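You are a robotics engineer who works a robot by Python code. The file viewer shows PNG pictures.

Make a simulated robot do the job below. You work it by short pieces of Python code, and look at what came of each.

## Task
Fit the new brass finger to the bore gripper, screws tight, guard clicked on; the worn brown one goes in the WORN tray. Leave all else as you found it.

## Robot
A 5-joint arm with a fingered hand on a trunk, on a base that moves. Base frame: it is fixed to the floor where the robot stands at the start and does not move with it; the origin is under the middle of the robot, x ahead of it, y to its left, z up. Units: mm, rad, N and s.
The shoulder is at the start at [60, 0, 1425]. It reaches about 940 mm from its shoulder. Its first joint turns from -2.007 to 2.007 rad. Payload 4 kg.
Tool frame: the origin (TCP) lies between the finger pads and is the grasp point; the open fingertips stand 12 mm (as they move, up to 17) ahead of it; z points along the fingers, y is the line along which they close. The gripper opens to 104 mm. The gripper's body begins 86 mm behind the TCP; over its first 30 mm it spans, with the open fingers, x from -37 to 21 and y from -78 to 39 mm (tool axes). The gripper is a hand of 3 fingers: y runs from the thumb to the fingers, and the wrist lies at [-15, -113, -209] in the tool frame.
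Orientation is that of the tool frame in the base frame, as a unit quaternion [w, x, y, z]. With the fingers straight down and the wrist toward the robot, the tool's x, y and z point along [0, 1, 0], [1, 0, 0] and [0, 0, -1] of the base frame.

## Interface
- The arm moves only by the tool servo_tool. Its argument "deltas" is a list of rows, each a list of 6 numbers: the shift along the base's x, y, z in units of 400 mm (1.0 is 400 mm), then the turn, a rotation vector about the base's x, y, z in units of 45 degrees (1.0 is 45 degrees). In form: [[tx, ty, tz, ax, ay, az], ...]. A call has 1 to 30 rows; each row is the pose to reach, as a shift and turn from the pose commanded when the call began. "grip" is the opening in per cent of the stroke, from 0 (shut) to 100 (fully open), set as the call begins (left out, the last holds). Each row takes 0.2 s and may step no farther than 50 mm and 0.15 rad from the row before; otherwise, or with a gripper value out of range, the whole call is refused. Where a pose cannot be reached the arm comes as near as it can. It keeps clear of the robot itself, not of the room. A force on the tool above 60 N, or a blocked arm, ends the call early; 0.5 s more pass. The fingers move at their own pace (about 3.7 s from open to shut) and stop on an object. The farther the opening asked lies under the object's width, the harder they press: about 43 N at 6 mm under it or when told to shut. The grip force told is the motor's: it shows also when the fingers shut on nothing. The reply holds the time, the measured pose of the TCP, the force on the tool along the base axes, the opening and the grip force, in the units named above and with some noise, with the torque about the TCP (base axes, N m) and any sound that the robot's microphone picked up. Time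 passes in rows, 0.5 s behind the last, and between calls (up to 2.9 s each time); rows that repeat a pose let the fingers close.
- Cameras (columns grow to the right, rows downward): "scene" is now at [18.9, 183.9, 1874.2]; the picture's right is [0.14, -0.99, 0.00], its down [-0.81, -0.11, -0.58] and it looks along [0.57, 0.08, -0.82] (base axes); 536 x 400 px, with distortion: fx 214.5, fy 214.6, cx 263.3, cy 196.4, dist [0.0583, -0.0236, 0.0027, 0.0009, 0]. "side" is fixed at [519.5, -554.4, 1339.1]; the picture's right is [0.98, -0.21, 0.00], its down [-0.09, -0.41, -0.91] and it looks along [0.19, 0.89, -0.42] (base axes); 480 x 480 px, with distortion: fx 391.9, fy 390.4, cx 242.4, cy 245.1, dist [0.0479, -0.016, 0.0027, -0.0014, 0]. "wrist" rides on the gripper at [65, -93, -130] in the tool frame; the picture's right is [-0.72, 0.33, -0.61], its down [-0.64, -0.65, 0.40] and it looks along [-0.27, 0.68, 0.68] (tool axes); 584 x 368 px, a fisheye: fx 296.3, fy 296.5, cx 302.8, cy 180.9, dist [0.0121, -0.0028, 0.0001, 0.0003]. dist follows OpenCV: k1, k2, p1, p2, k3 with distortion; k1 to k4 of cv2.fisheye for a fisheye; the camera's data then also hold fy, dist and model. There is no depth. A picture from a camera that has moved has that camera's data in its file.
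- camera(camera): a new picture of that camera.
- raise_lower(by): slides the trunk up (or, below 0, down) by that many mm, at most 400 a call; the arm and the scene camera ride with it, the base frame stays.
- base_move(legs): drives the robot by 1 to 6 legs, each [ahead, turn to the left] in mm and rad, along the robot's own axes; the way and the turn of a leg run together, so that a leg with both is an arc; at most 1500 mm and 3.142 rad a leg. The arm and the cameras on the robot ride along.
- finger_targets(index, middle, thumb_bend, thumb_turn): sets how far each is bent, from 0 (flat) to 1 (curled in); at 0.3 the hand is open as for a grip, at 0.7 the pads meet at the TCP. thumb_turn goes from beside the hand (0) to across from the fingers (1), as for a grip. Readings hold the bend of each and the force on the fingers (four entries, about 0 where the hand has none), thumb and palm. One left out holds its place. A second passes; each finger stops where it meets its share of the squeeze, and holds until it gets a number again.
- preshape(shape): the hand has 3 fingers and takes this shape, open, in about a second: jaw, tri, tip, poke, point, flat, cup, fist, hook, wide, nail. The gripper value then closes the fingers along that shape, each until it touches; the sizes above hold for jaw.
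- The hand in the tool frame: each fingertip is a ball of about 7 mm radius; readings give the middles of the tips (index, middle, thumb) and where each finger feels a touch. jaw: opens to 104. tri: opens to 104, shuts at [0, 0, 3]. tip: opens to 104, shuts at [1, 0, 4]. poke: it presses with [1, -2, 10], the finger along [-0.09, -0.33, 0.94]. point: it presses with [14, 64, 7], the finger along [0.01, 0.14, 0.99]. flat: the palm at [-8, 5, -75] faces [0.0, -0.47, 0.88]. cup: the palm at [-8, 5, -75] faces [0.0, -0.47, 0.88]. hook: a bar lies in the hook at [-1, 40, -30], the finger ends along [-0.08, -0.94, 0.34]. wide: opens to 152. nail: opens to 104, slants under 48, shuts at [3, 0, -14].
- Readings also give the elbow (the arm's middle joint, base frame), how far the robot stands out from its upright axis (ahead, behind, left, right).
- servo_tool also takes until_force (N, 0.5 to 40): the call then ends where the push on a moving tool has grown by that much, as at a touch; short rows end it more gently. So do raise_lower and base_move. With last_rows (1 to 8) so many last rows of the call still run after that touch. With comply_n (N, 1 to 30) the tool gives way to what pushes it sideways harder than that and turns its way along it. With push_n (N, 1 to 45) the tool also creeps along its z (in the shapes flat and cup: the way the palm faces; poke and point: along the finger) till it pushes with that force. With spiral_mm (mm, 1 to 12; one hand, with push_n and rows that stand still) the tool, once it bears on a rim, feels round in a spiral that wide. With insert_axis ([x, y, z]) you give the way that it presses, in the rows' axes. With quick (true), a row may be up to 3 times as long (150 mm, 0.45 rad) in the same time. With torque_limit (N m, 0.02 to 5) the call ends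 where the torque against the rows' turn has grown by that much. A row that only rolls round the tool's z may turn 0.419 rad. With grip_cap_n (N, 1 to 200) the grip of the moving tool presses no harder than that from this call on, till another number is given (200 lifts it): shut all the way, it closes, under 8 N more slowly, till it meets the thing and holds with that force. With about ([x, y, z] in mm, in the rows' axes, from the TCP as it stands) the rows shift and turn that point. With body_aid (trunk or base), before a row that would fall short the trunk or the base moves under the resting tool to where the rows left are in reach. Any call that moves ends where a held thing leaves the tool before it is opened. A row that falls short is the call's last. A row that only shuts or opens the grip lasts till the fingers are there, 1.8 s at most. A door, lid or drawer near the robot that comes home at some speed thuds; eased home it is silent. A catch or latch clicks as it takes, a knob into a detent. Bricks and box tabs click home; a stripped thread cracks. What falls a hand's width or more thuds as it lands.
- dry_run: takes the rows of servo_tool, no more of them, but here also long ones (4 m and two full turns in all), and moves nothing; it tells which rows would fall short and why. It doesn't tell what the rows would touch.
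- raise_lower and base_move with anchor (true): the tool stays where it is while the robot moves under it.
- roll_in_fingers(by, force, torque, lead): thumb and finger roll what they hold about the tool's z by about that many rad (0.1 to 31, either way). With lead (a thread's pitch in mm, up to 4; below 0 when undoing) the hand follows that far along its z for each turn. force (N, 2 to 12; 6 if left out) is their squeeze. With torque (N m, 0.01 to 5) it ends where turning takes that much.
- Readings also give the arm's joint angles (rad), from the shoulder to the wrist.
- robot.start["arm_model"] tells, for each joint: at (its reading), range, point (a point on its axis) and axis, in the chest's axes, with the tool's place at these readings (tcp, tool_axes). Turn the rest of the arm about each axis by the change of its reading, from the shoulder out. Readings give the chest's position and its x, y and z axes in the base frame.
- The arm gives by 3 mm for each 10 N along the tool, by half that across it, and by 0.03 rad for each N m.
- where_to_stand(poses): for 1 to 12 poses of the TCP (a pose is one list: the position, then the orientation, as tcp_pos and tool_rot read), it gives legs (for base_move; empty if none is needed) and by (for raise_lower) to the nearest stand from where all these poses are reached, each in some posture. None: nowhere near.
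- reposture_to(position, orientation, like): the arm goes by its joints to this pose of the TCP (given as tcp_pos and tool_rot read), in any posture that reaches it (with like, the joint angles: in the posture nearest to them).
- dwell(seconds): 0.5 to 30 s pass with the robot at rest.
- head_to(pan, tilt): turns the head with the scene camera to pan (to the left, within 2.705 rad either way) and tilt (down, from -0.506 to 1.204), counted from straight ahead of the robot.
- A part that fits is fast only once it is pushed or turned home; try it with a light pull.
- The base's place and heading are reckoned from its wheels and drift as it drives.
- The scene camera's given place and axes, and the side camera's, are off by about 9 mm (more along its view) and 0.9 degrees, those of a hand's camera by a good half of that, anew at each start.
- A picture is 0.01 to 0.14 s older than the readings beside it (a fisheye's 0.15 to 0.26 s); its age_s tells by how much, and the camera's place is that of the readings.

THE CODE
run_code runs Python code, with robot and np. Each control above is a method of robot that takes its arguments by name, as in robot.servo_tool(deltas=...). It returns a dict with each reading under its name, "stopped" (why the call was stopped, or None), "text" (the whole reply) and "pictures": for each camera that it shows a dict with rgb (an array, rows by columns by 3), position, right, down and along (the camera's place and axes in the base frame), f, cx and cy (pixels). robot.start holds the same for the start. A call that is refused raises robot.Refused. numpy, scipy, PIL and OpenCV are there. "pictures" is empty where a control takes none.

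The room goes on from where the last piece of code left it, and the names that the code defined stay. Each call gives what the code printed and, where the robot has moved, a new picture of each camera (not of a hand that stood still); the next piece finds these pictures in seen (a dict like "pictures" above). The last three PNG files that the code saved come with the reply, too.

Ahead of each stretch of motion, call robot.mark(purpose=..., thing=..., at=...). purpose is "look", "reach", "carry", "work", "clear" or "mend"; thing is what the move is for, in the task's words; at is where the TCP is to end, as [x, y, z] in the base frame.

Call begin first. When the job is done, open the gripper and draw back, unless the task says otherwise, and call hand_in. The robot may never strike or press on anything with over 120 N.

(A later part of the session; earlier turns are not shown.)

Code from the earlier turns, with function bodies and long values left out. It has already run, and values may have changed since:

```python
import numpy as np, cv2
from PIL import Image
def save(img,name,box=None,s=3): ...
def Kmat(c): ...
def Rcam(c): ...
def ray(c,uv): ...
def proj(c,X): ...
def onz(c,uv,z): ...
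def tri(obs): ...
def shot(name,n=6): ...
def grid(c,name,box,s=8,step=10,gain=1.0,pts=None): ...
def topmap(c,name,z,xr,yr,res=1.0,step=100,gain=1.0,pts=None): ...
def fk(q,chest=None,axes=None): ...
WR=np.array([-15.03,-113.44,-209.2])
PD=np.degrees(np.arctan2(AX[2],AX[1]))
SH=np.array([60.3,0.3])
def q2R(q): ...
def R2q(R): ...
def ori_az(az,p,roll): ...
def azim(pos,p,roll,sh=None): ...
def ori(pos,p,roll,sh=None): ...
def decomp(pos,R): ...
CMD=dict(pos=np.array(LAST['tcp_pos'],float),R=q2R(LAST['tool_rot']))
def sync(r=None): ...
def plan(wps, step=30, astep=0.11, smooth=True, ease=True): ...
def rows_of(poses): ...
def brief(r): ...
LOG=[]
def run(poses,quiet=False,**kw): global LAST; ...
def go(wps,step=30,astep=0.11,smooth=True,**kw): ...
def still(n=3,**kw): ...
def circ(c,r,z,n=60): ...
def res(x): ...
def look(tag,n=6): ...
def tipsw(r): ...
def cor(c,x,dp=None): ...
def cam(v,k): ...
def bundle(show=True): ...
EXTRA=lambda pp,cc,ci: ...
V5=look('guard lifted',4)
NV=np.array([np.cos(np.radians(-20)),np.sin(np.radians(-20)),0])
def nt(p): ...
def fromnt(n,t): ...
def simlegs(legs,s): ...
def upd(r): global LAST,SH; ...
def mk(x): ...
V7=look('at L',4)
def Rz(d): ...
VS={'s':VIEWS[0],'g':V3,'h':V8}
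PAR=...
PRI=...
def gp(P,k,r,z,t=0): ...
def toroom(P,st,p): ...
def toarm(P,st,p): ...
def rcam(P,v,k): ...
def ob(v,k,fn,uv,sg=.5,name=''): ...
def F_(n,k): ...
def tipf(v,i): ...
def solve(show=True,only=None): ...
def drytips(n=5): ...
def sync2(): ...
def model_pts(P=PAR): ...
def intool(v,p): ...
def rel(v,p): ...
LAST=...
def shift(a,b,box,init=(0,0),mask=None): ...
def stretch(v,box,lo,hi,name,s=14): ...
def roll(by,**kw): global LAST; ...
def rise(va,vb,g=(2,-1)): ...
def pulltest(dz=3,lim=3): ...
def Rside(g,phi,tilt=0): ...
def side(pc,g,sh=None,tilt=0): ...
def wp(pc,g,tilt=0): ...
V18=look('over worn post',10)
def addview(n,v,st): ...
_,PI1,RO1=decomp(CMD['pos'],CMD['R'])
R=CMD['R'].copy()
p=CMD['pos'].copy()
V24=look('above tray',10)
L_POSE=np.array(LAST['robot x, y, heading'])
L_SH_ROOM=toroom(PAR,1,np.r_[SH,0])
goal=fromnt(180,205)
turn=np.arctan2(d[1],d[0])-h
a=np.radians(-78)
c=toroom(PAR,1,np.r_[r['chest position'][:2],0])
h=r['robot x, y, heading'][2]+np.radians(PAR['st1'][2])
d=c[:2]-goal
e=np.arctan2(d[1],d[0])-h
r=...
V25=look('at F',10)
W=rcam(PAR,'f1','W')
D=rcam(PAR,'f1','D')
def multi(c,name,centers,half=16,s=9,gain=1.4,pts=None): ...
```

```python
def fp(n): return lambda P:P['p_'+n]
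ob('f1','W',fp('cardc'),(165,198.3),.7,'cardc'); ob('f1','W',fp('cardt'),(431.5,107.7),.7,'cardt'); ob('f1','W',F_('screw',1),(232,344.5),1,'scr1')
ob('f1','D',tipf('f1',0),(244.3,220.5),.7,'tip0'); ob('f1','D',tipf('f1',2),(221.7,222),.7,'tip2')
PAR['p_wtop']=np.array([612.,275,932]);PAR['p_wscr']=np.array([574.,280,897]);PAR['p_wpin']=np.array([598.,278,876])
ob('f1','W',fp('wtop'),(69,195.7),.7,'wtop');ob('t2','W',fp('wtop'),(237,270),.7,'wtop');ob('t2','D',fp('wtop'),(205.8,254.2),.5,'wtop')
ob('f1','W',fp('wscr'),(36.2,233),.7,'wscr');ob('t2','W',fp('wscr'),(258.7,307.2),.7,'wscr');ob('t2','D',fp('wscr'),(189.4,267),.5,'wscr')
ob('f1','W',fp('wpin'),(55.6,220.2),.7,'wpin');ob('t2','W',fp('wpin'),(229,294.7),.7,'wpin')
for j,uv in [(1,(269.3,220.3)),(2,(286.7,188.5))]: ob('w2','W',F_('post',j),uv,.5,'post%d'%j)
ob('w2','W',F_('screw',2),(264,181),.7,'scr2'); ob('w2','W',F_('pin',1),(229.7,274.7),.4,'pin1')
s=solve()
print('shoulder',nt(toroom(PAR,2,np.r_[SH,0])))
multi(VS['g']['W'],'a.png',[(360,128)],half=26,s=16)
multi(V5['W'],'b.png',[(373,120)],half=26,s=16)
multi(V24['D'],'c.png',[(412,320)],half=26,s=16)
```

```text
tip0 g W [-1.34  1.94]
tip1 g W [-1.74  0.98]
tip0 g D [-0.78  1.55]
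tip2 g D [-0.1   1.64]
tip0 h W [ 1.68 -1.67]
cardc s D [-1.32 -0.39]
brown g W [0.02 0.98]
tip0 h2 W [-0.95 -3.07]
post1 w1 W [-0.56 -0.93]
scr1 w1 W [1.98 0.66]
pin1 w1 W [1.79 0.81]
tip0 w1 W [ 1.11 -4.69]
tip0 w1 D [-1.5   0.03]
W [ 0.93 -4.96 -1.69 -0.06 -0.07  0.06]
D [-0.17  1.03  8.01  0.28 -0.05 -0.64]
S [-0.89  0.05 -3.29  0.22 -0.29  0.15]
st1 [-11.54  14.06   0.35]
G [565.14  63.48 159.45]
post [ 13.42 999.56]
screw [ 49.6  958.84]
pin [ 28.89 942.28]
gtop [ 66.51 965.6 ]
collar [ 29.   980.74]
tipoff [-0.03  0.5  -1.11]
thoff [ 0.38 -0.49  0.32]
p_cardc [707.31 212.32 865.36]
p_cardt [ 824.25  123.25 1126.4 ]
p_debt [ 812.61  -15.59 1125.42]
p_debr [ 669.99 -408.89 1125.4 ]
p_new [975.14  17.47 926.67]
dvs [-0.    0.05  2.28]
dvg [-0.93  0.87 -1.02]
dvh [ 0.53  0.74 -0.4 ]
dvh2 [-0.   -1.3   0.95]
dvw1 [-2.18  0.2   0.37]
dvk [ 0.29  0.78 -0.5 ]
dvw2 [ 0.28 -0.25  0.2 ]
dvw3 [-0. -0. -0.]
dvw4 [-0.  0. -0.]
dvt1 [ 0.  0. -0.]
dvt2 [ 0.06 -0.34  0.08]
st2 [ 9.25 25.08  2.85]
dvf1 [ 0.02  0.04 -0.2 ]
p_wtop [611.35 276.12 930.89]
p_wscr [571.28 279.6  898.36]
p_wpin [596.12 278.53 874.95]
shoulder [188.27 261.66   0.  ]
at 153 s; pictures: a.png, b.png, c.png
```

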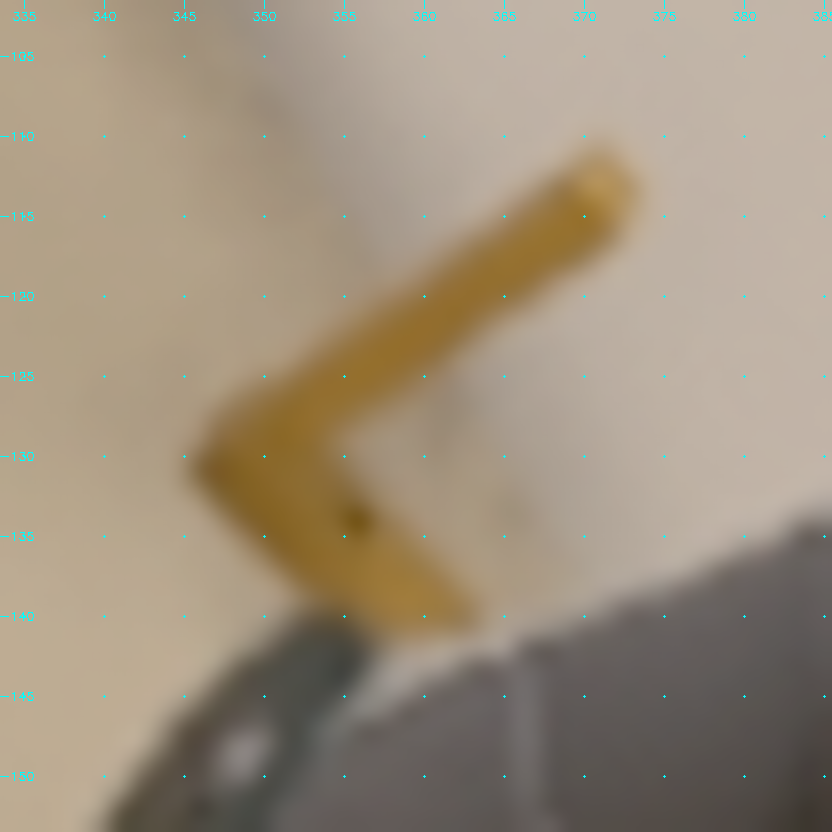

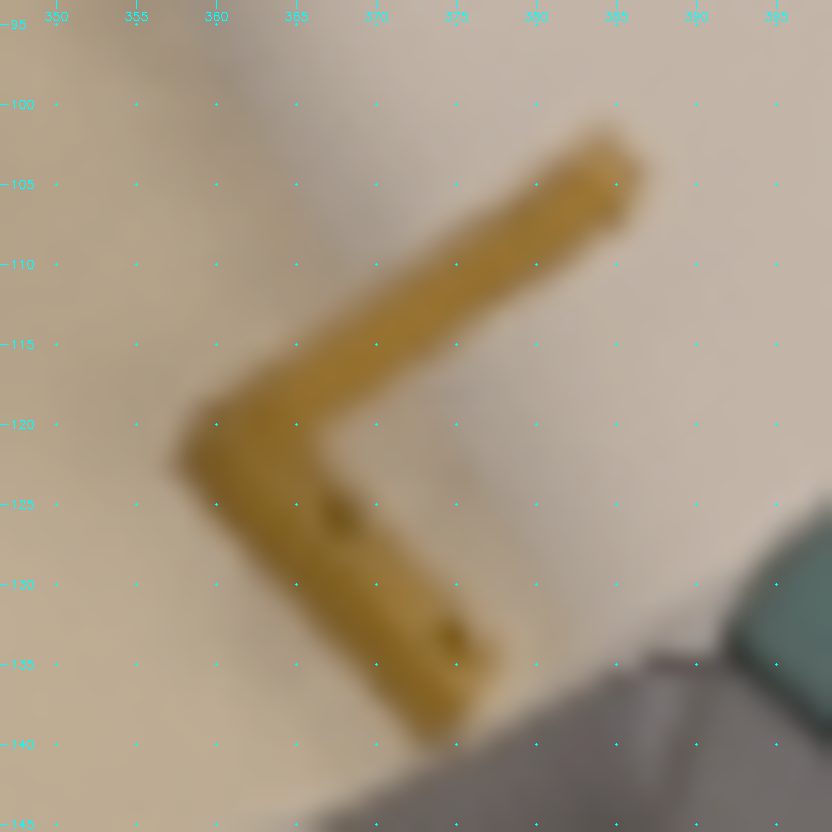

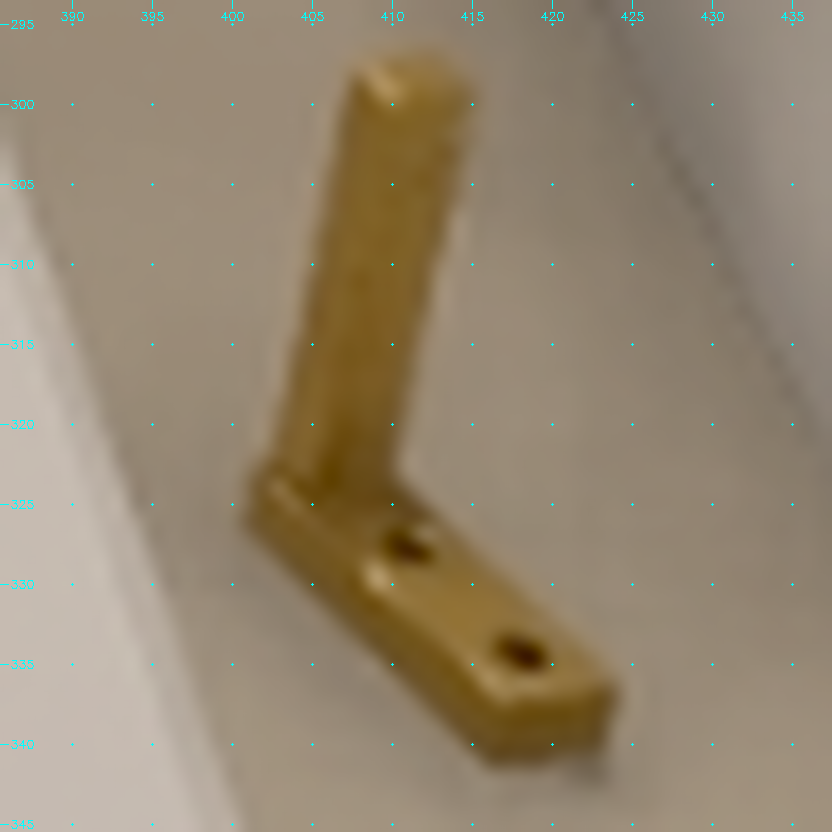

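```python
D=rcam(PAR,'t2','D'); h1,h2=onz(D,(411,327.7),869.4),onz(D,(418.2,334.3),869.4); print(h1,h2,np.linalg.norm(h2-h1))
FD=np.degrees(np.arctan2(*(h2-h1)[1::-1])); print('foot dir',FD, np.degrees(np.arctan2(*(h2-PAR['p_new'])[1::-1])))
e1,e2=onz(D,(400.6,326.3),861.4),onz(D,(416,341.6),861.4); print(np.degrees(np.arctan2(*(e2-e1)[1::-1])),np.linalg.norm(e2-e1))
ST=2
debb=onz(rcam(PAR,'f1','W'),(253,312.7),863); print('deb bottom',debb)
def quadpts(o,a,b,n=40): 
    s,t=np.meshgrid(np.linspace(0,1,n),np.linspace(0,1,n)); return o+s.reshape(-1,1)*a+t.reshape(-1,1)*b
B1=quadpts(PAR['p_cardt'],PAR['p_cardc']-PAR['p_cardt'],np.array([.6,.8,0])*420)
B2=quadpts(PAR['p_debt'],debb-PAR['p_debt'],PAR['p_debr']-PAR['p_debt'])
HS=[((-15,-113.4,-209.2),45,'wrist'),((-15,-85,-172),42,'hub'),((-15,-65,-145),42,'hub2'),((-5,-35,-112),35,'palm'),((-3,0,-90),30,'palm2'),((-3,28,-70),26,'knuckles'),((0,33,-25),20,'pip'),((0,-35,-45),14,'thumb'),((68,-102,-139),28,'cam'),((45,-105,-165),15,'cable')]
def clear(p,R,shz=1425,st=None):
    st=ST if st is None else st
    S=[(p+R@np.array(c),r,n) for c,r,n in HS]
    w=p+R@WR; s=np.r_[SH,shz]; d=np.linalg.norm(w-s); u=(w-s)/d; up=np.array([0,0,1])-u*u[2]; up/=np.linalg.norm(up)
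    a=(341.3**2-356.6**2+d*d)/(2*d); el=s+u*a+up*np.sqrt(max(0,341.3**2-a*a))
    S+=[(w+(el-w)*f,48,'fore') for f in (.15,.25,.4,.6)]
    out={}
    for c,r,n in S:
        c=toroom(PAR,st,c)
        for k,dd in (('bore',np.linalg.norm(B1-c,axis=1).min()-r),('deb',np.linalg.norm(B2-c,axis=1).min()-r),('wall',978-c@NV-r)):
            if k not in out or dd<out[k][0]: out[k]=(round(float(dd)),n)
    return out,round(float(d))
NEW=toarm(PAR,2,PAR['p_new']); G0=FD+90-PAR['st2'][2]; print(NEW,G0)
for z in (1060,1000,950,899):
    p,R,phi=side(np.r_[NEW[:2],z],G0); print(z,phi,decomp(p,R),clear(p,R,1405))
for dg in (-15,-30,-41):
    p,R,phi=side(np.r_[NEW[:2],900],G0+dg); print(dg,phi,clear(p,R,1405))
p1,pi,ro=wp(np.r_[NEW[:2],1065],G0)
pl=plan([(p1,pi,ro),wp(np.r_[NEW[:2],960],G0)],step=25)
for p,R in pl: print(p,clear(p,R))
print(robot.dry_run(deltas=rows_of(pl+[side(np.r_[NEW[:2],897],G0)[:2]]))['text'])
```

```text
[976.93   2.71 869.4 ] [978.18 -18.29 869.4 ] 21.036755697681656
foot dir -86.59926851876747 -85.1410497654944
-88.26091148984008 48.22881176144729
deb bottom [674.85  36.17 863.  ]
[961.83 -27.46 926.67] 0.549401633520854
1060 -12.905151995824243 (np.float64(-15.96168687869075), np.float64(51.123941036873184), np.float64(-20.844849367099698)) ({'bore': (44, 'cam'), 'deb': (94, 'hub2'), 'wall': (20, 'pip')}, 624)
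1000 -12.905151995824243 (np.float64(-15.96168687869075), np.float64(51.123941036873184), np.float64(-20.844849367099698)) ({'bore': (15, 'cam'), 'deb': (63, 'hub'), 'wall': (20, 'pip')}, 640)
950 -12.905151995824243 (np.float64(-15.96168687869075), np.float64(51.123941036873184), np.float64(-20.844849367099698)) ({'bore': (36, 'cam'), 'deb': (38, 'wrist'), 'wall': (20, 'pip')}, 657)
899 -12.905151995824243 (np.float64(-15.96168687869075), np.float64(51.123941036873184), np.float64(-20.844849367099698)) ({'bore': (25, 'fore'), 'deb': (23, 'fore'), 'wall': (20, 'pip')}, 677)
-15 -1.8677606810385736 ({'bore': (35, 'fore'), 'deb': (14, 'fore'), 'wall': (14, 'knuckles')}, 680)
-30 8.94144605849072 ({'bore': (42, 'fore'), 'deb': (6, 'fore'), 'wall': (15, 'pip')}, 675)
-41 17.829075024368493 ({'bore': (45, 'fore'), 'deb': (4, 'fore'), 'wall': (19, 'pip')}, 667)
[ 655.95  113.86 1063.96] ({'bore': (82, 'pip'), 'deb': (150, 'pip'), 'wall': (354, 'knuckles')}, 324)
[ 677.84  103.78 1064.28] ({'bore': (62, 'pip'), 'deb': (135, 'pip'), 'wall': (330, 'knuckles')}, 344)
[ 699.74   93.7  1064.61] ({'bore': (43, 'pip'), 'deb': (121, 'pip'), 'wall': (306, 'knuckles')}, 365)
[ 721.63   83.62 1064.93] ({'bore': (25, 'pip'), 'deb': (109, 'pip'), 'wall': (283, 'pip')}, 386)
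[ 743.53   73.54 1065.25] ({'bore': (12, 'pip'), 'deb': (99, 'pip'), 'wall': (259, 'pip')}, 407)
[ 765.42   63.46 1065.58] ({'bore': (2, 'knuckles'), 'deb': (93, 'pip'), 'wall': (235, 'pip')}, 428)
[ 787.32   53.38 1065.9 ] ({'bore': (-1, 'knuckles'), 'deb': (90, 'pip'), 'wall': (211, 'pip')}, 450)
[ 809.22   43.29 1066.22] ({'bore': (12, 'palm2'), 'deb': (83, 'palm2'), 'wall': (187, 'pip')}, 472)
[ 831.11   33.21 1066.55] ({'bore': (21, 'palm2'), 'deb': (76, 'thumb'), 'wall': (163, 'pip')}, 494)
[ 853.01   23.13 1066.87] ({'bore': (34, 'palm'), 'deb': (72, 'thumb'), 'wall': (139, 'pip')}, 516)
[ 874.9    13.05 1067.19] ({'bore': (44, 'palm'), 'deb': (72, 'palm'), 'wall': (115, 'pip')}, 538)
[ 896.8     2.97 1067.36] ({'bore': (40, 'cam'), 'deb': (75, 'hub2'), 'wall': (91, 'pip')}, 561)
[ 918.68   -7.1  1066.53] ({'bore': (34, 'cam'), 'deb': (77, 'hub2'), 'wall': (67, 'pip')}, 583)
[ 940.13  -16.98 1062.32] ({'bore': (33, 'cam'), 'deb': (82, 'hub2'), 'wall': (44, 'pip')}, 607)
[ 955.85  -24.22 1046.99] ({'bore': (27, 'cam'), 'deb': (81, 'hub2'), 'wall': (26, 'pip')}, 627)
[ 960.82  -26.51 1023.71] ({'bore': (18, 'cam'), 'deb': (73, 'hub'), 'wall': (21, 'pip')}, 639)
[961.83 -26.97 999.64] ({'bore': (16, 'cam'), 'deb': (61, 'hub'), 'wall': (20, 'pip')}, 647)
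[961.83 -26.97 975.53] ({'bore': (25, 'cam'), 'deb': (50, 'wrist'), 'wall': (20, 'pip')}, 656)
[961.83 -26.97 963.48] ({'bore': (31, 'cam'), 'deb': (43, 'wrist'), 'wall': (20, 'pip')}, 660)
every row is in reach
fingertips at the last pose, as now bent (base frame): [[982.0, -27.0, 896.0], [957.0, -23.0, 948.0], [939.0, -26.0, 898.0]]
at 153 s; pictures: scene, wrist, side
```

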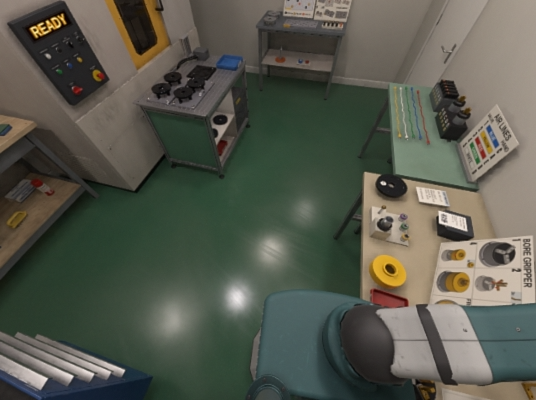

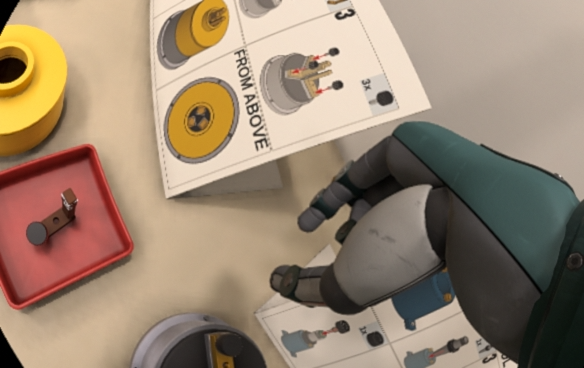

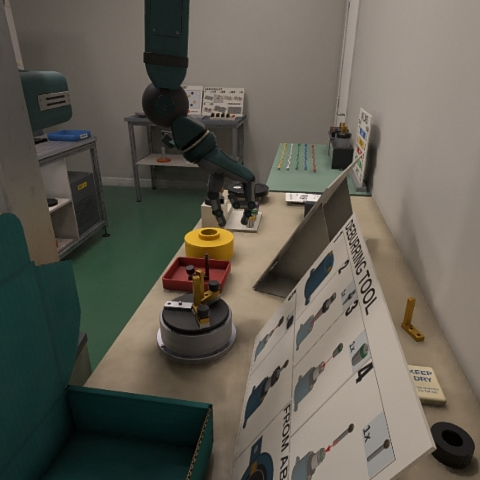

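```python
sync2(); 
pl=plan([([720,40,1075],pi,ro),([800,8,1075],pi,ro),(p1+[-6,-18,-5],pi,ro),(p1+[-4,-14,-80],pi,ro)],step=28)
print(min((min(v[0] for v in clear(p,R)[0].values()),i) for i,(p,R) in enumerate(pl)),clear(*pl[-1]))
robot.mark(purpose='reach',thing='new brass finger',at=[float(NEW[0]),float(NEW[1]),903])
r=run(pl,grip=29,quiet=True)
if not r['stopped']:
    pl=plan([wp(np.r_[NEW[:2],945],G0)],step=6); r=run(pl+pl[-1:],until_force=3)
V26=look('over new',10); addview('n1',V26,2)
PAR['N']=np.r_[PAR['p_new'],FD]
def fing(N,r,t,z): return np.r_[N[:2],N[2]]+Rz(N[3])@np.array([r,t,z])
HP=PAR['post'][1]-PAR['pin'][1]; RP=PAR['pin'][0]-PAR['post'][0]; RS=PAR['screw'][0]-PAR['post'][0]; print(HP,RP,RS)
W=rcam(PAR,'n1','W'); N=PAR['N']
grid(W,'a.png',(220,190,350,340),7,gain=1.5,pts=proj(W,[fing(N,0,0,0),fing(N,RP,0,-HP),fing(N,RS,0,-HP)]))
D=rcam(PAR,'n1','D')
grid(D,'b.png',(300,130,480,360),5,gain=1.5,pts=proj(D,toroom(PAR,2,tipsw(r))))
```

```text
(18, 14) ({'bore': (24, 'cam'), 'deb': (48, 'hub'), 'wall': (18, 'pip')}, 651)
t 159.1 stop None tcp [961.0, -26.9, 948.9] az,p,roll [-15.9  51.  -20.5] F [0.0, 0.1, -0.5] T [0.01, 0.02, 0.0] w 26.2 gf 0.1
   bend [0.57, 0.93, 0.6, 1.0] ff [0.1, 0.1, 0.0, 0.0, 0.0, 0.0] tips [[0.5, 21.8, 5.2], [-7.7, -4.2, -47.6], [-0.7, -22.6, 3.1]]
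    {"joints allow a turn about the tool's z of": [0.0, 0.0]}
57.27445981344931 15.4737600515521 36.17856551740697
at 159 s; pictures: scene, wrist, side, a.png, b.png
```

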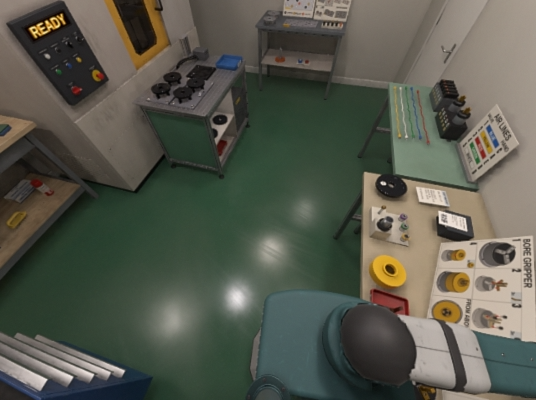

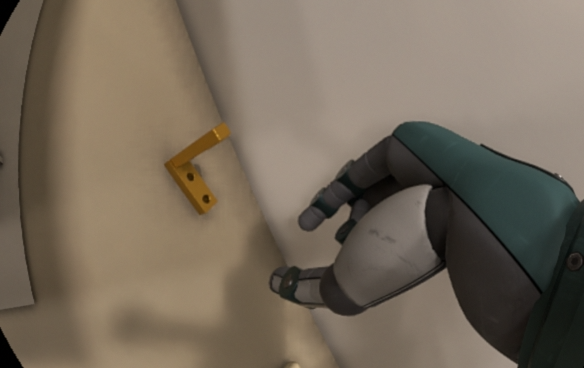

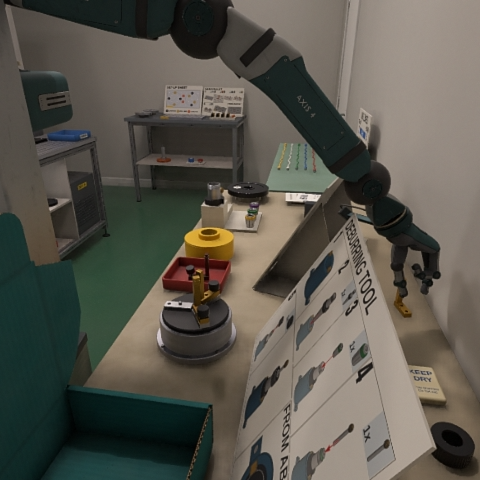

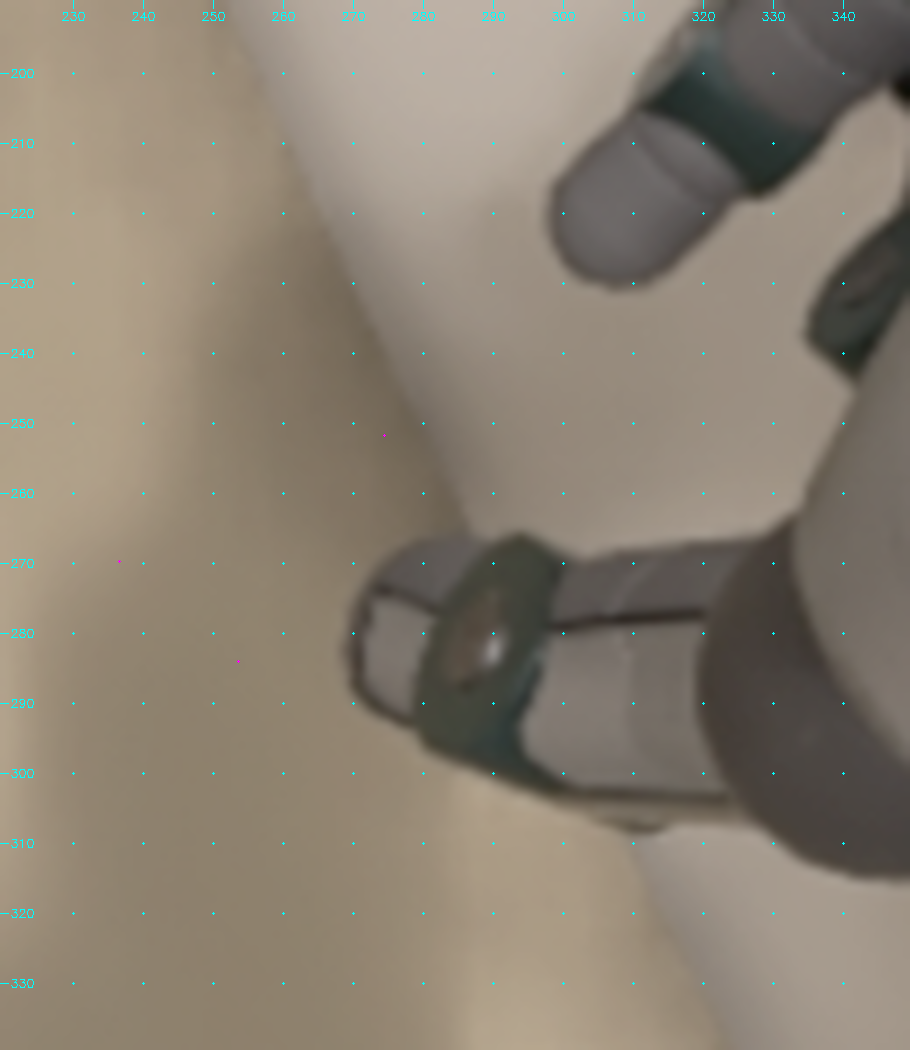

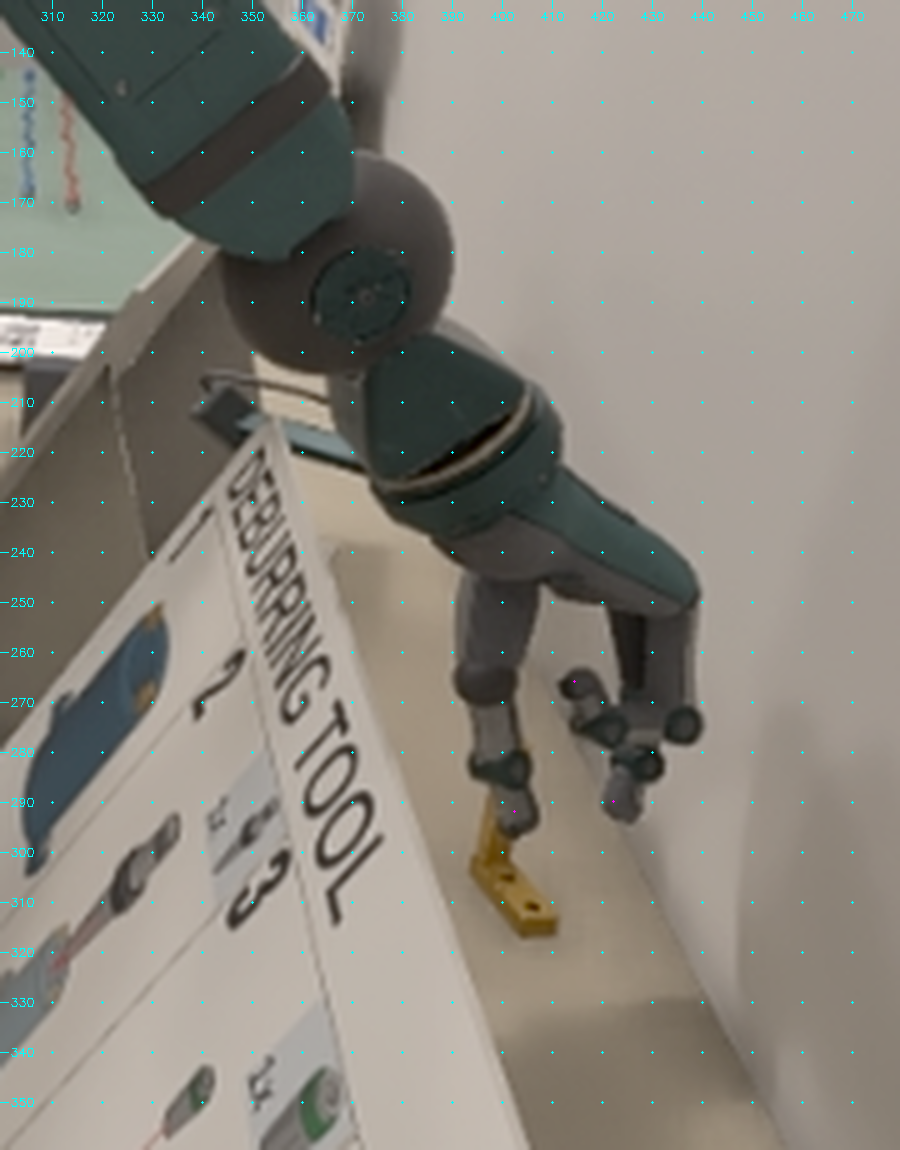

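```python
print([ (l['time_s'],l['stopped'],l.get('heard'),l['wrist_force']) for l in LOG[-3:]])
a=V25['D']['rgb'].astype(float); b=V26['D']['rgb'].astype(float)
save(np.hstack([V25['D']['rgb'][150:,120:],V26['D']['rgb'][150:,120:],np.clip(128+2*(b-a*b.mean()/a.mean()),0,255).astype(np.uint8)[150:,120:]]),'a.png',None,1.6)
grid(V26['W'],'b.png',(150,110,250,225),10,gain=1.4)
grid(V26['D'],'c.png',(380,265,440,325),14,step=5,gain=1.5)
```

```text
[(153.2, None, None, [0.7, 0.0, -0.9]), (156.8, None, None, [1.1, -0.4, -0.6]), (159.1, None, None, [0.0, 0.1, -0.5])]
at 159 s; pictures: a.png, b.png, c.png
```

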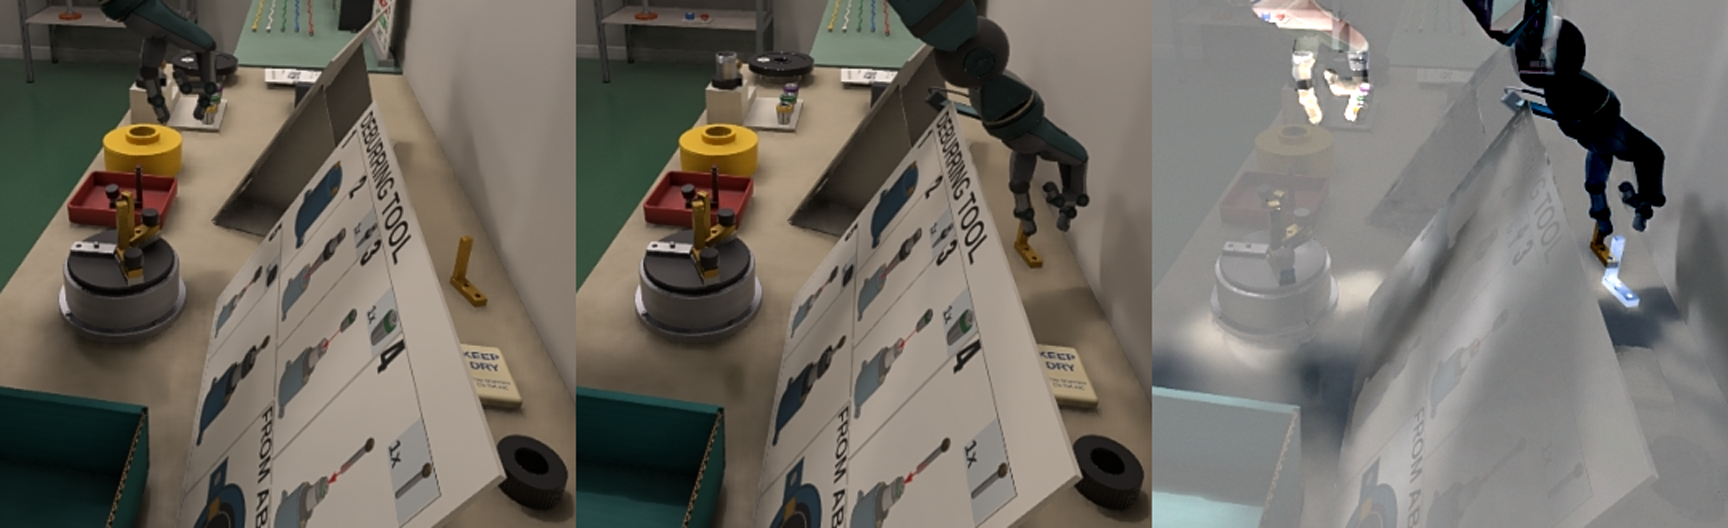

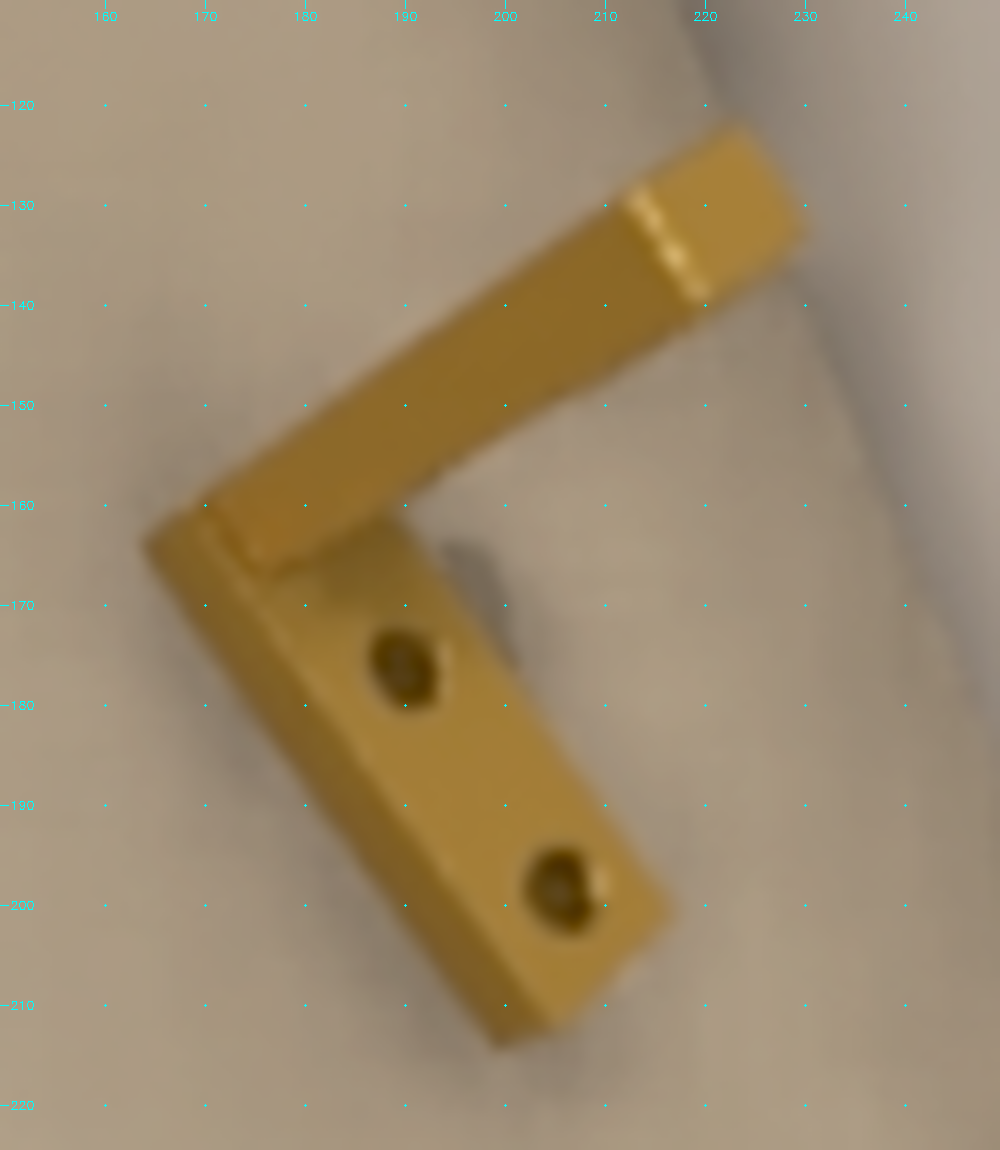

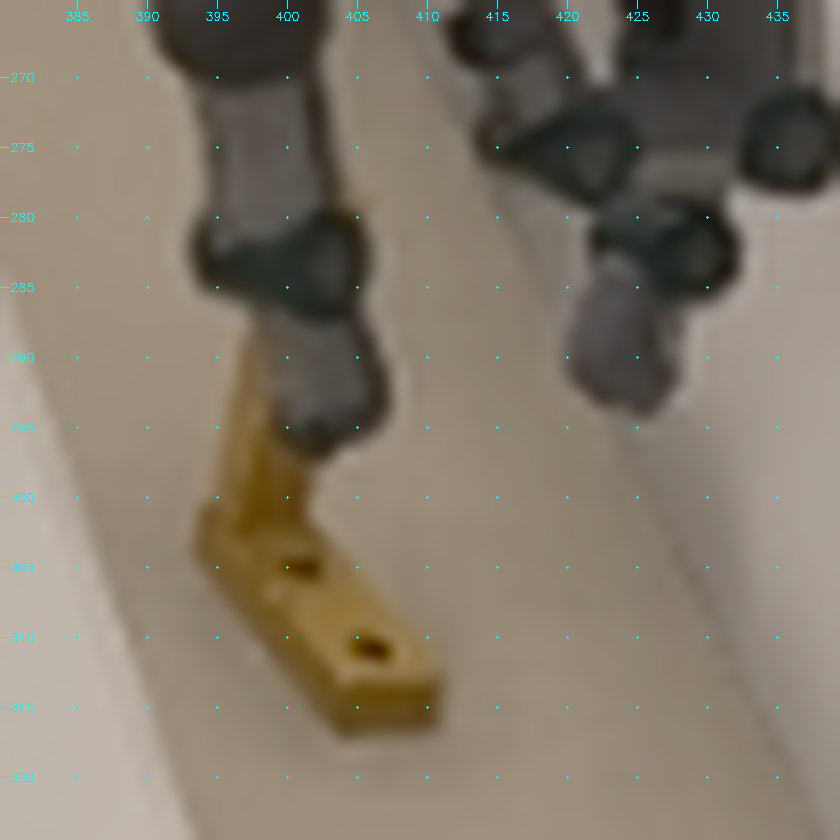

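```python
D=rcam(PAR,'n1','D'); h1,h2=onz(D,(401,305),869.4),onz(D,(406,310.8),869.4)
PAR['N']=np.r_[h1[:2]+[0,15.5],926.7,-90]; PRI['N']=([1000,100,926.7,-90],[100,100,1.5,30])
PAR['dim']=np.array([-5.,43,8,8]); PRI['dim']=([-5,43,8,8],[2,2,1,1])
def nf(name,key='N'):
    def f(P):
        hp=P['post'][1]-P['pin'][1]; r0,r1,w,th=P['dim']
        d=dict(top=(0,0,0),pin=(P['pin'][0]-P['post'][0],0,-hp),scr=(P['screw'][0]-P['post'][0],0,-hp),heelb=(r0,-w,-hp-th),toeb=(r1,-w,-hp-th),toet=(r1,-w,-hp),toet2=(r1,w,-hp))[name]
        return fing(P[key],*d)
    return f
for n,uv,sg in [('top',(221.4,130.8),.5),('pin',(190.3,176.3),.4),('scr',(205.8,198.5),.4),('heelb',(163.3,163.8),.7),('toeb',(199.3,214.8),.7),('toet',(205,212.7),.8),('toet2',(217.3,200.6),.7)]: ob('n1','W',nf(n),uv,sg,'N'+n)
for n,uv,sg in [('pin',(401,305),.4),('scr',(406,310.8),.4)]: ob('n1','D',nf(n),uv,sg,'N'+n)
ob('n1','D',tipf('n1',0),(423.8,290),.7,'tip0'); ob('n1','D',tipf('n1',2),(403,292.8),.7,'tip2')
s=solve(only=['N','dim','st2','dvn1','dvf1'])
NEW=toarm(PAR,2,PAR['N'][:3])-PAR['dvn1']; G0=PAR['N'][3]+90-PAR['st2'][2]; print(NEW,G0,nt(PAR['N'][:3]))
for dg in (0,-10,-20,-30,-40):
    for tilt in (0,8,15):
        for z in (899,912):
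            p,R,phi=side(np.r_[NEW[:2],z],G0+dg,tilt=tilt); print(dg,tilt,z,round(phi,1),clear(p,R,1425))
```

```text
tip0 g W [-1.34  1.94]
tip1 g W [-1.74  0.98]
tip0 g D [-0.78  1.55]
tip2 g D [-0.1   1.64]
tip0 h W [ 1.68 -1.67]
cardc s D [-1.32 -0.39]
brown g W [0.02 0.98]
tip0 h2 W [-0.95 -3.07]
post1 w1 W [-0.56 -0.93]
scr1 w1 W [1.98 0.66]
pin1 w1 W [1.79 0.81]
tip0 w1 W [ 1.11 -4.69]
tip0 w1 D [-1.5   0.03]
N [1004.78   92.8   926.9   -96.48]
dim [-4.39 43.86  8.17  8.5 ]
st2 [ 9.76 24.3   2.83]
dvn1 [ 0.49 -0.77 -0.5 ]
dvf1 [-0.47  0.83 -0.21]
[994.22  48.04 927.4 ] -9.309962489959291 [912.45 430.86 926.9 ]
0 0 899 -1.0 ({'bore': (-18, 'fore'), 'deb': (73, 'fore'), 'wall': (13, 'knuckles')}, 703)
0 0 912 -1.0 ({'bore': (-10, 'fore'), 'deb': (75, 'fore'), 'wall': (13, 'knuckles')}, 697)
0 8 899 -0.8 ({'bore': (-3, 'fore'), 'deb': (78, 'fore'), 'wall': (3, 'knuckles')}, 725)
0 8 912 -0.8 ({'bore': (7, 'fore'), 'deb': (82, 'fore'), 'wall': (3, 'knuckles')}, 719)
0 15 899 -0.6 ({'bore': (15, 'fore'), 'deb': (85, 'fore'), 'wall': (-5, 'knuckles')}, 747)
0 15 912 -0.6 ({'bore': (24, 'fore'), 'deb': (89, 'fore'), 'wall': (-5, 'knuckles')}, 742)
-10 0 899 6.1 ({'bore': (-17, 'fore'), 'deb': (67, 'fore'), 'wall': (12, 'knuckles')}, 700)
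-10 0 912 6.1 ({'bore': (-9, 'fore'), 'deb': (69, 'fore'), 'wall': (12, 'knuckles')}, 694)
-10 8 899 4.9 ({'bore': (-3, 'fore'), 'deb': (72, 'fore'), 'wall': (2, 'knuckles')}, 721)
-10 8 912 4.9 ({'bore': (6, 'fore'), 'deb': (76, 'fore'), 'wall': (2, 'knuckles')}, 716)
-10 15 899 3.8 ({'bore': (14, 'fore'), 'deb': (78, 'fore'), 'wall': (-6, 'knuckles')}, 744)
-10 15 912 3.8 ({'bore': (22, 'fore'), 'deb': (82, 'fore'), 'wall': (-6, 'knuckles')}, 739)
-20 0 899 13.8 ({'bore': (-16, 'fore'), 'deb': (61, 'fore'), 'wall': (14, 'pip')}, 694)
-20 0 912 13.8 ({'bore': (-10, 'fore'), 'deb': (63, 'fore'), 'wall': (14, 'pip')}, 688)
-20 8 899 11.1 ({'bore': (-5, 'fore'), 'deb': (66, 'fore'), 'wall': (5, 'knuckles')}, 714)
-20 8 912 11.1 ({'bore': (4, 'fore'), 'deb': (68, 'fore'), 'wall': (5, 'knuckles')}, 709)
-20 15 899 8.6 ({'bore': (10, 'fore'), 'deb': (71, 'fore'), 'wall': (-4, 'knuckles')}, 737)
-20 15 912 8.6 ({'bore': (18, 'fore'), 'deb': (75, 'fore'), 'wall': (-4, 'knuckles')}, 731)
-30 0 899 22.7 ({'bore': (-14, 'fore'), 'deb': (56, 'fore'), 'wall': (18, 'pip')}, 685)
-30 0 912 22.7 ({'bore': (-12, 'fore'), 'deb': (58, 'fore'), 'wall': (18, 'pip')}, 678)
-30 8 899 18.3 ({'bore': (-7, 'fore'), 'deb': (58, 'fore'), 'wall': (12, 'knuckles')}, 703)
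-30 8 912 18.3 ({'bore': (-3, 'fore'), 'deb': (60, 'fore'), 'wall': (12, 'knuckles')}, 698)
-30 15 899 14.2 ({'bore': (4, 'fore'), 'deb': (64, 'fore'), 'wall': (3, 'knuckles')}, 726)
-30 15 912 14.2 ({'bore': (12, 'fore'), 'deb': (68, 'fore'), 'wall': (3, 'knuckles')}, 720)
-40 0 899 34.3 ({'bore': (-3, 'fore'), 'deb': (52, 'fore'), 'wall': (24, 'pip')}, 675)
-40 0 912 34.3 ({'bore': (-4, 'fore'), 'deb': (55, 'fore'), 'wall': (24, 'pip')}, 668)
-40 8 899 27.8 ({'bore': (-11, 'fore'), 'deb': (53, 'fore'), 'wall': (20, 'pip')}, 689)
-40 8 912 27.8 ({'bore': (-8, 'fore'), 'deb': (55, 'fore'), 'wall': (20, 'pip')}, 683)
-40 15 899 21.4 ({'bore': (-2, 'fore'), 'deb': (57, 'fore'), 'wall': (14, 'knuckles')}, 710)
-40 15 912 21.4 ({'bore': (5, 'fore'), 'deb': (59, 'fore'), 'wall': (14, 'knuckles')}, 705)
at 159 s; pictures: none, as the robot has not moved
```

```python
Dd=rcam(PAR,'t2','D')
cL=toroom(PAR,1,np.r_[V7['r']['chest position']]); 
for uv in [(160,101),(100,102),(160,69)]:
    d=ray(Dd,uv); print('chest side',Dd['position']+d*(cL[1]-195-Dd['position'][1])/d[1])
for uv in [(75,200),(107,200),(90,330),(125,320)]:
    d=ray(Dd,uv); print('mast',Dd['position']+d*(cL[1]-70-Dd['position'][1])/d[1]-np.r_[cL[:2],0])
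SH_=SH.copy(); cc=np.array(LAST['chest position'][:2]); h0=LAST['robot x, y, heading'][2]; print(np.degrees(h0)+PAR['st2'][2]+20)
for dh in (-40,-55,-70,-85,-100,-115):
    h=h0+np.radians(dh); SH=cc+60*np.array([np.cos(h),np.sin(h)])
    for zs in (1425,1470):
        o=[]
        for z in (901,940,980):
            p,R,phi=side(np.r_[NEW[:2],z],G0); o.append(clear(p,R,zs))
        print(dh,zs,round(phi,1),o[0],o[1][0]['bore'],o[2][0]['bore'])
SH=SH_
```

```text
chest side [ 535.88  521.58 1248.81]
chest side [ 393.41  521.58 1246.44]
chest side [ 541.94  521.58 1321.57]
mast [-135.53  -70.    963.17]
mast [-46.8  -70.   958.23]
mast [-159.71  -70.    496.23]
mast [-42.5  -70.   520.36]
98.05988727317568
-40 1425 -0.2 ({'bore': (-2, 'fore'), 'deb': (73, 'fore'), 'wall': (12, 'knuckles')}, 668) (28, 'fore') (12, 'cam')
-40 1470 -0.2 ({'bore': (-6, 'fore'), 'deb': (72, 'fore'), 'wall': (12, 'knuckles')}, 690) (26, 'fore') (12, 'cam')
-55 1425 0.5 ({'bore': (1, 'fore'), 'deb': (71, 'fore'), 'wall': (12, 'knuckles')}, 659) (28, 'cam') (13, 'cam')
-55 1470 0.5 ({'bore': (-1, 'fore'), 'deb': (70, 'fore'), 'wall': (12, 'knuckles')}, 682) (28, 'cam') (13, 'cam')
-70 1425 1.4 ({'bore': (5, 'fore'), 'deb': (68, 'fore'), 'wall': (12, 'knuckles')}, 655) (29, 'cam') (13, 'cam')
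-70 1470 1.4 ({'bore': (3, 'fore'), 'deb': (67, 'fore'), 'wall': (12, 'knuckles')}, 677) (29, 'cam') (13, 'cam')
-85 1425 2.3 ({'bore': (7, 'fore'), 'deb': (64, 'fore'), 'wall': (12, 'knuckles')}, 654) (29, 'cam') (15, 'cam')
-85 1470 2.3 ({'bore': (5, 'fore'), 'deb': (63, 'fore'), 'wall': (12, 'knuckles')}, 676) (29, 'cam') (15, 'cam')
-100 1425 3.2 ({'bore': (9, 'fore'), 'deb': (60, 'fore'), 'wall': (11, 'knuckles')}, 656) (30, 'cam') (16, 'cam')
-100 1470 3.2 ({'bore': (7, 'fore'), 'deb': (59, 'fore'), 'wall': (11, 'knuckles')}, 679) (30, 'cam') (16, 'cam')
-115 1425 4.0 ({'bore': (11, 'fore'), 'deb': (55, 'fore'), 'wall': (11, 'knuckles')}, 663) (31, 'cam') (17, 'cam')
-115 1470 4.0 ({'bore': (8, 'fore'), 'deb': (54, 'fore'), 'wall': (11, 'knuckles')}, 685) (31, 'cam') (17, 'cam')
at 159 s; pictures: none, as the robot has not moved
```

```python
SH_=SH.copy()
for n_ in (205,240,275):
    for t_ in (200,160,120,80,40):
        SH=toarm(PAR,2,np.r_[fromnt(n_,t_),0])[:2]
        o=[]
        for z in (903,940,980):
            p,R,phi=side(np.r_[NEW[:2],z],G0); o.append(clear(p,R,1410))
        print(n_,t_,round(phi,1),o[0],o[1][0]['bore'],o[2][0]['bore'])
SH=SH_
Wh=rcam(PAR,'w1','W')
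print('bin',nt(onz(Wh,(420,322),0)),nt(onz(Wh,(405,300),0)),'cart',nt(onz(Wh,(467,352),0)))
Sf=rcam(PAR,'f1','S'); print('cart',nt(onz(Sf,(152,376),800)),nt(onz(Sf,(152,376),600)))
grid(V18['W'],'a.png',(340,250,540,368),5,gain=1.8)
```

```text
205 200 2.4 ({'bore': (-2, 'fore'), 'deb': (58, 'fore'), 'wall': (12, 'knuckles')}, 695) (23, 'fore') (15, 'cam')
205 160 4.5 ({'bore': (3, 'fore'), 'deb': (47, 'fore'), 'wall': (11, 'knuckles')}, 706) (24, 'fore') (18, 'cam')
205 120 6.6 ({'bore': (12, 'fore'), 'deb': (36, 'fore'), 'wall': (10, 'knuckles')}, 718) (25, 'fore') (20, 'cam')
205 80 8.6 ({'bore': (21, 'fore'), 'deb': (25, 'fore'), 'wall': (10, 'knuckles')}, 732) (32, 'fore') (23, 'cam')
205 40 10.5 ({'bore': (30, 'fore'), 'deb': (15, 'fore'), 'wall': (9, 'knuckles')}, 748) (35, 'cam') (26, 'cam')
240 200 3.0 ({'bore': (7, 'fore'), 'deb': (59, 'fore'), 'wall': (11, 'knuckles')}, 664) (30, 'cam') (15, 'cam')
240 160 5.2 ({'bore': (12, 'fore'), 'deb': (49, 'fore'), 'wall': (11, 'knuckles')}, 676) (31, 'cam') (18, 'cam')
240 120 7.3 ({'bore': (18, 'fore'), 'deb': (37, 'fore'), 'wall': (10, 'knuckles')}, 689) (33, 'cam') (21, 'cam')
240 80 9.4 ({'bore': (25, 'fore'), 'deb': (21, 'fore'), 'wall': (10, 'knuckles')}, 703) (34, 'cam') (24, 'cam')
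240 40 11.4 ({'bore': (34, 'fore'), 'deb': (10, 'fore'), 'wall': (9, 'knuckles')}, 719) (36, 'cam') (27, 'cam')
275 200 3.6 ({'bore': (14, 'fore'), 'deb': (60, 'fore'), 'wall': (11, 'knuckles')}, 635) (30, 'cam') (16, 'cam')
275 160 5.9 ({'bore': (19, 'fore'), 'deb': (49, 'fore'), 'wall': (11, 'knuckles')}, 647) (32, 'cam') (19, 'cam')
275 120 8.1 ({'bore': (25, 'fore'), 'deb': (38, 'fore'), 'wall': (10, 'knuckles')}, 660) (33, 'cam') (22, 'cam')
275 80 10.3 ({'bore': (32, 'fore'), 'deb': (27, 'fore'), 'wall': (9, 'knuckles')}, 675) (35, 'cam') (25, 'cam')
275 40 12.4 ({'bore': (39, 'fore'), 'deb': (11, 'fore'), 'wall': (9, 'knuckles')}, 691) (37, 'cam') (28, 'cam')
bin [-341.74 -250.98    0.  ] [-231.14 -335.56    0.  ] cart [-694.41 -175.35    0.  ]
cart [-380.99   12.83  800.  ] [-454.21  -20.42  600.  ]
at 159 s; pictures: a.png
```

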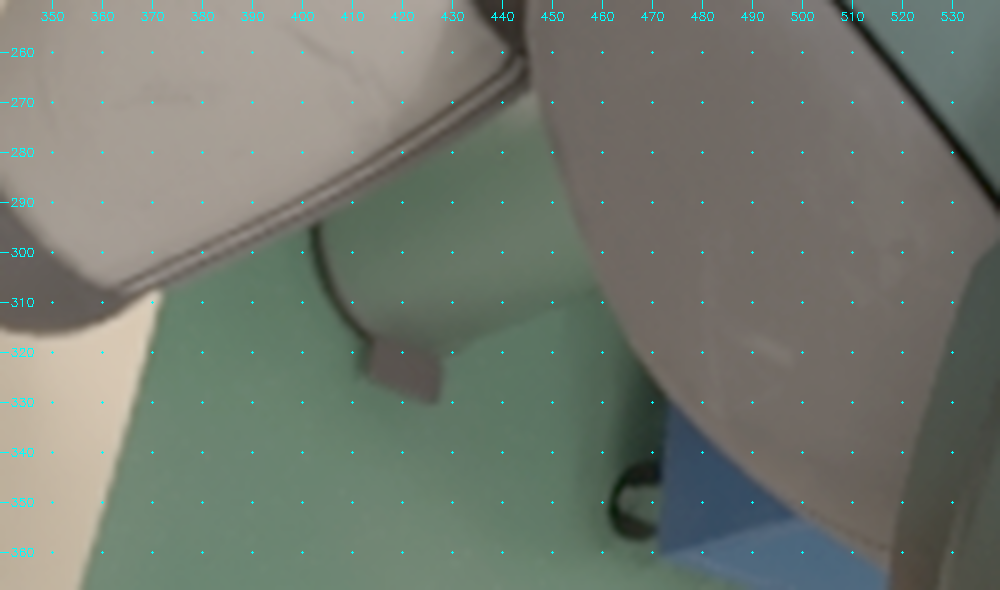

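```python
sync2()
pc=toarm(PAR,2,np.r_[fromnt(880,405),1065])
pm=toarm(PAR,2,np.r_[fromnt(905,365),1000])
pl=plan([wp(pm,-7),wp(pc,G0)],step=20)
cl=[clear(p,R)[0] for p,R in pl]; print(cl)
assert min(v[0] for c in cl for v in c.values())>=15
robot.mark(purpose='mend',thing='new brass finger',at=[float(NEW[0]),float(NEW[1]),905])
r=run(pl)
r=robot.base_move(legs=[[-100,0],[0,-1.48]],anchor=True); upd(r); print(r['text']); print(nt(toroom(PAR,2,np.r_[SH,0])))
```

```text
[{'bore': (33, 'cam'), 'deb': (41, 'wrist'), 'wall': (20, 'pip')}, {'bore': (22, 'cam'), 'deb': (54, 'wrist'), 'wall': (21, 'pip')}, {'bore': (14, 'cam'), 'deb': (64, 'hub'), 'wall': (22, 'knuckles')}, {'bore': (14, 'cam'), 'deb': (75, 'hub'), 'wall': (26, 'knuckles')}, {'bore': (20, 'cam'), 'deb': (85, 'hub2'), 'wall': (31, 'knuckles')}, {'bore': (30, 'cam'), 'deb': (95, 'hub2'), 'wall': (36, 'knuckles')}, {'bore': (44, 'cam'), 'deb': (107, 'hub2'), 'wall': (42, 'knuckles')}, {'bore': (52, 'cam'), 'deb': (113, 'hub2'), 'wall': (45, 'knuckles')}]
Traceback (most recent call last):
  File "code48", line 7, in <module>
    assert min(v[0] for c in cl for v in c.values())>=15
           ^^^^^^^^^^^^^^^^^^^^^^^^^^^^^^^^^^^^^^^^^^^^^
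AssertionError
at 159 s; pictures: scene, wrist, side
```

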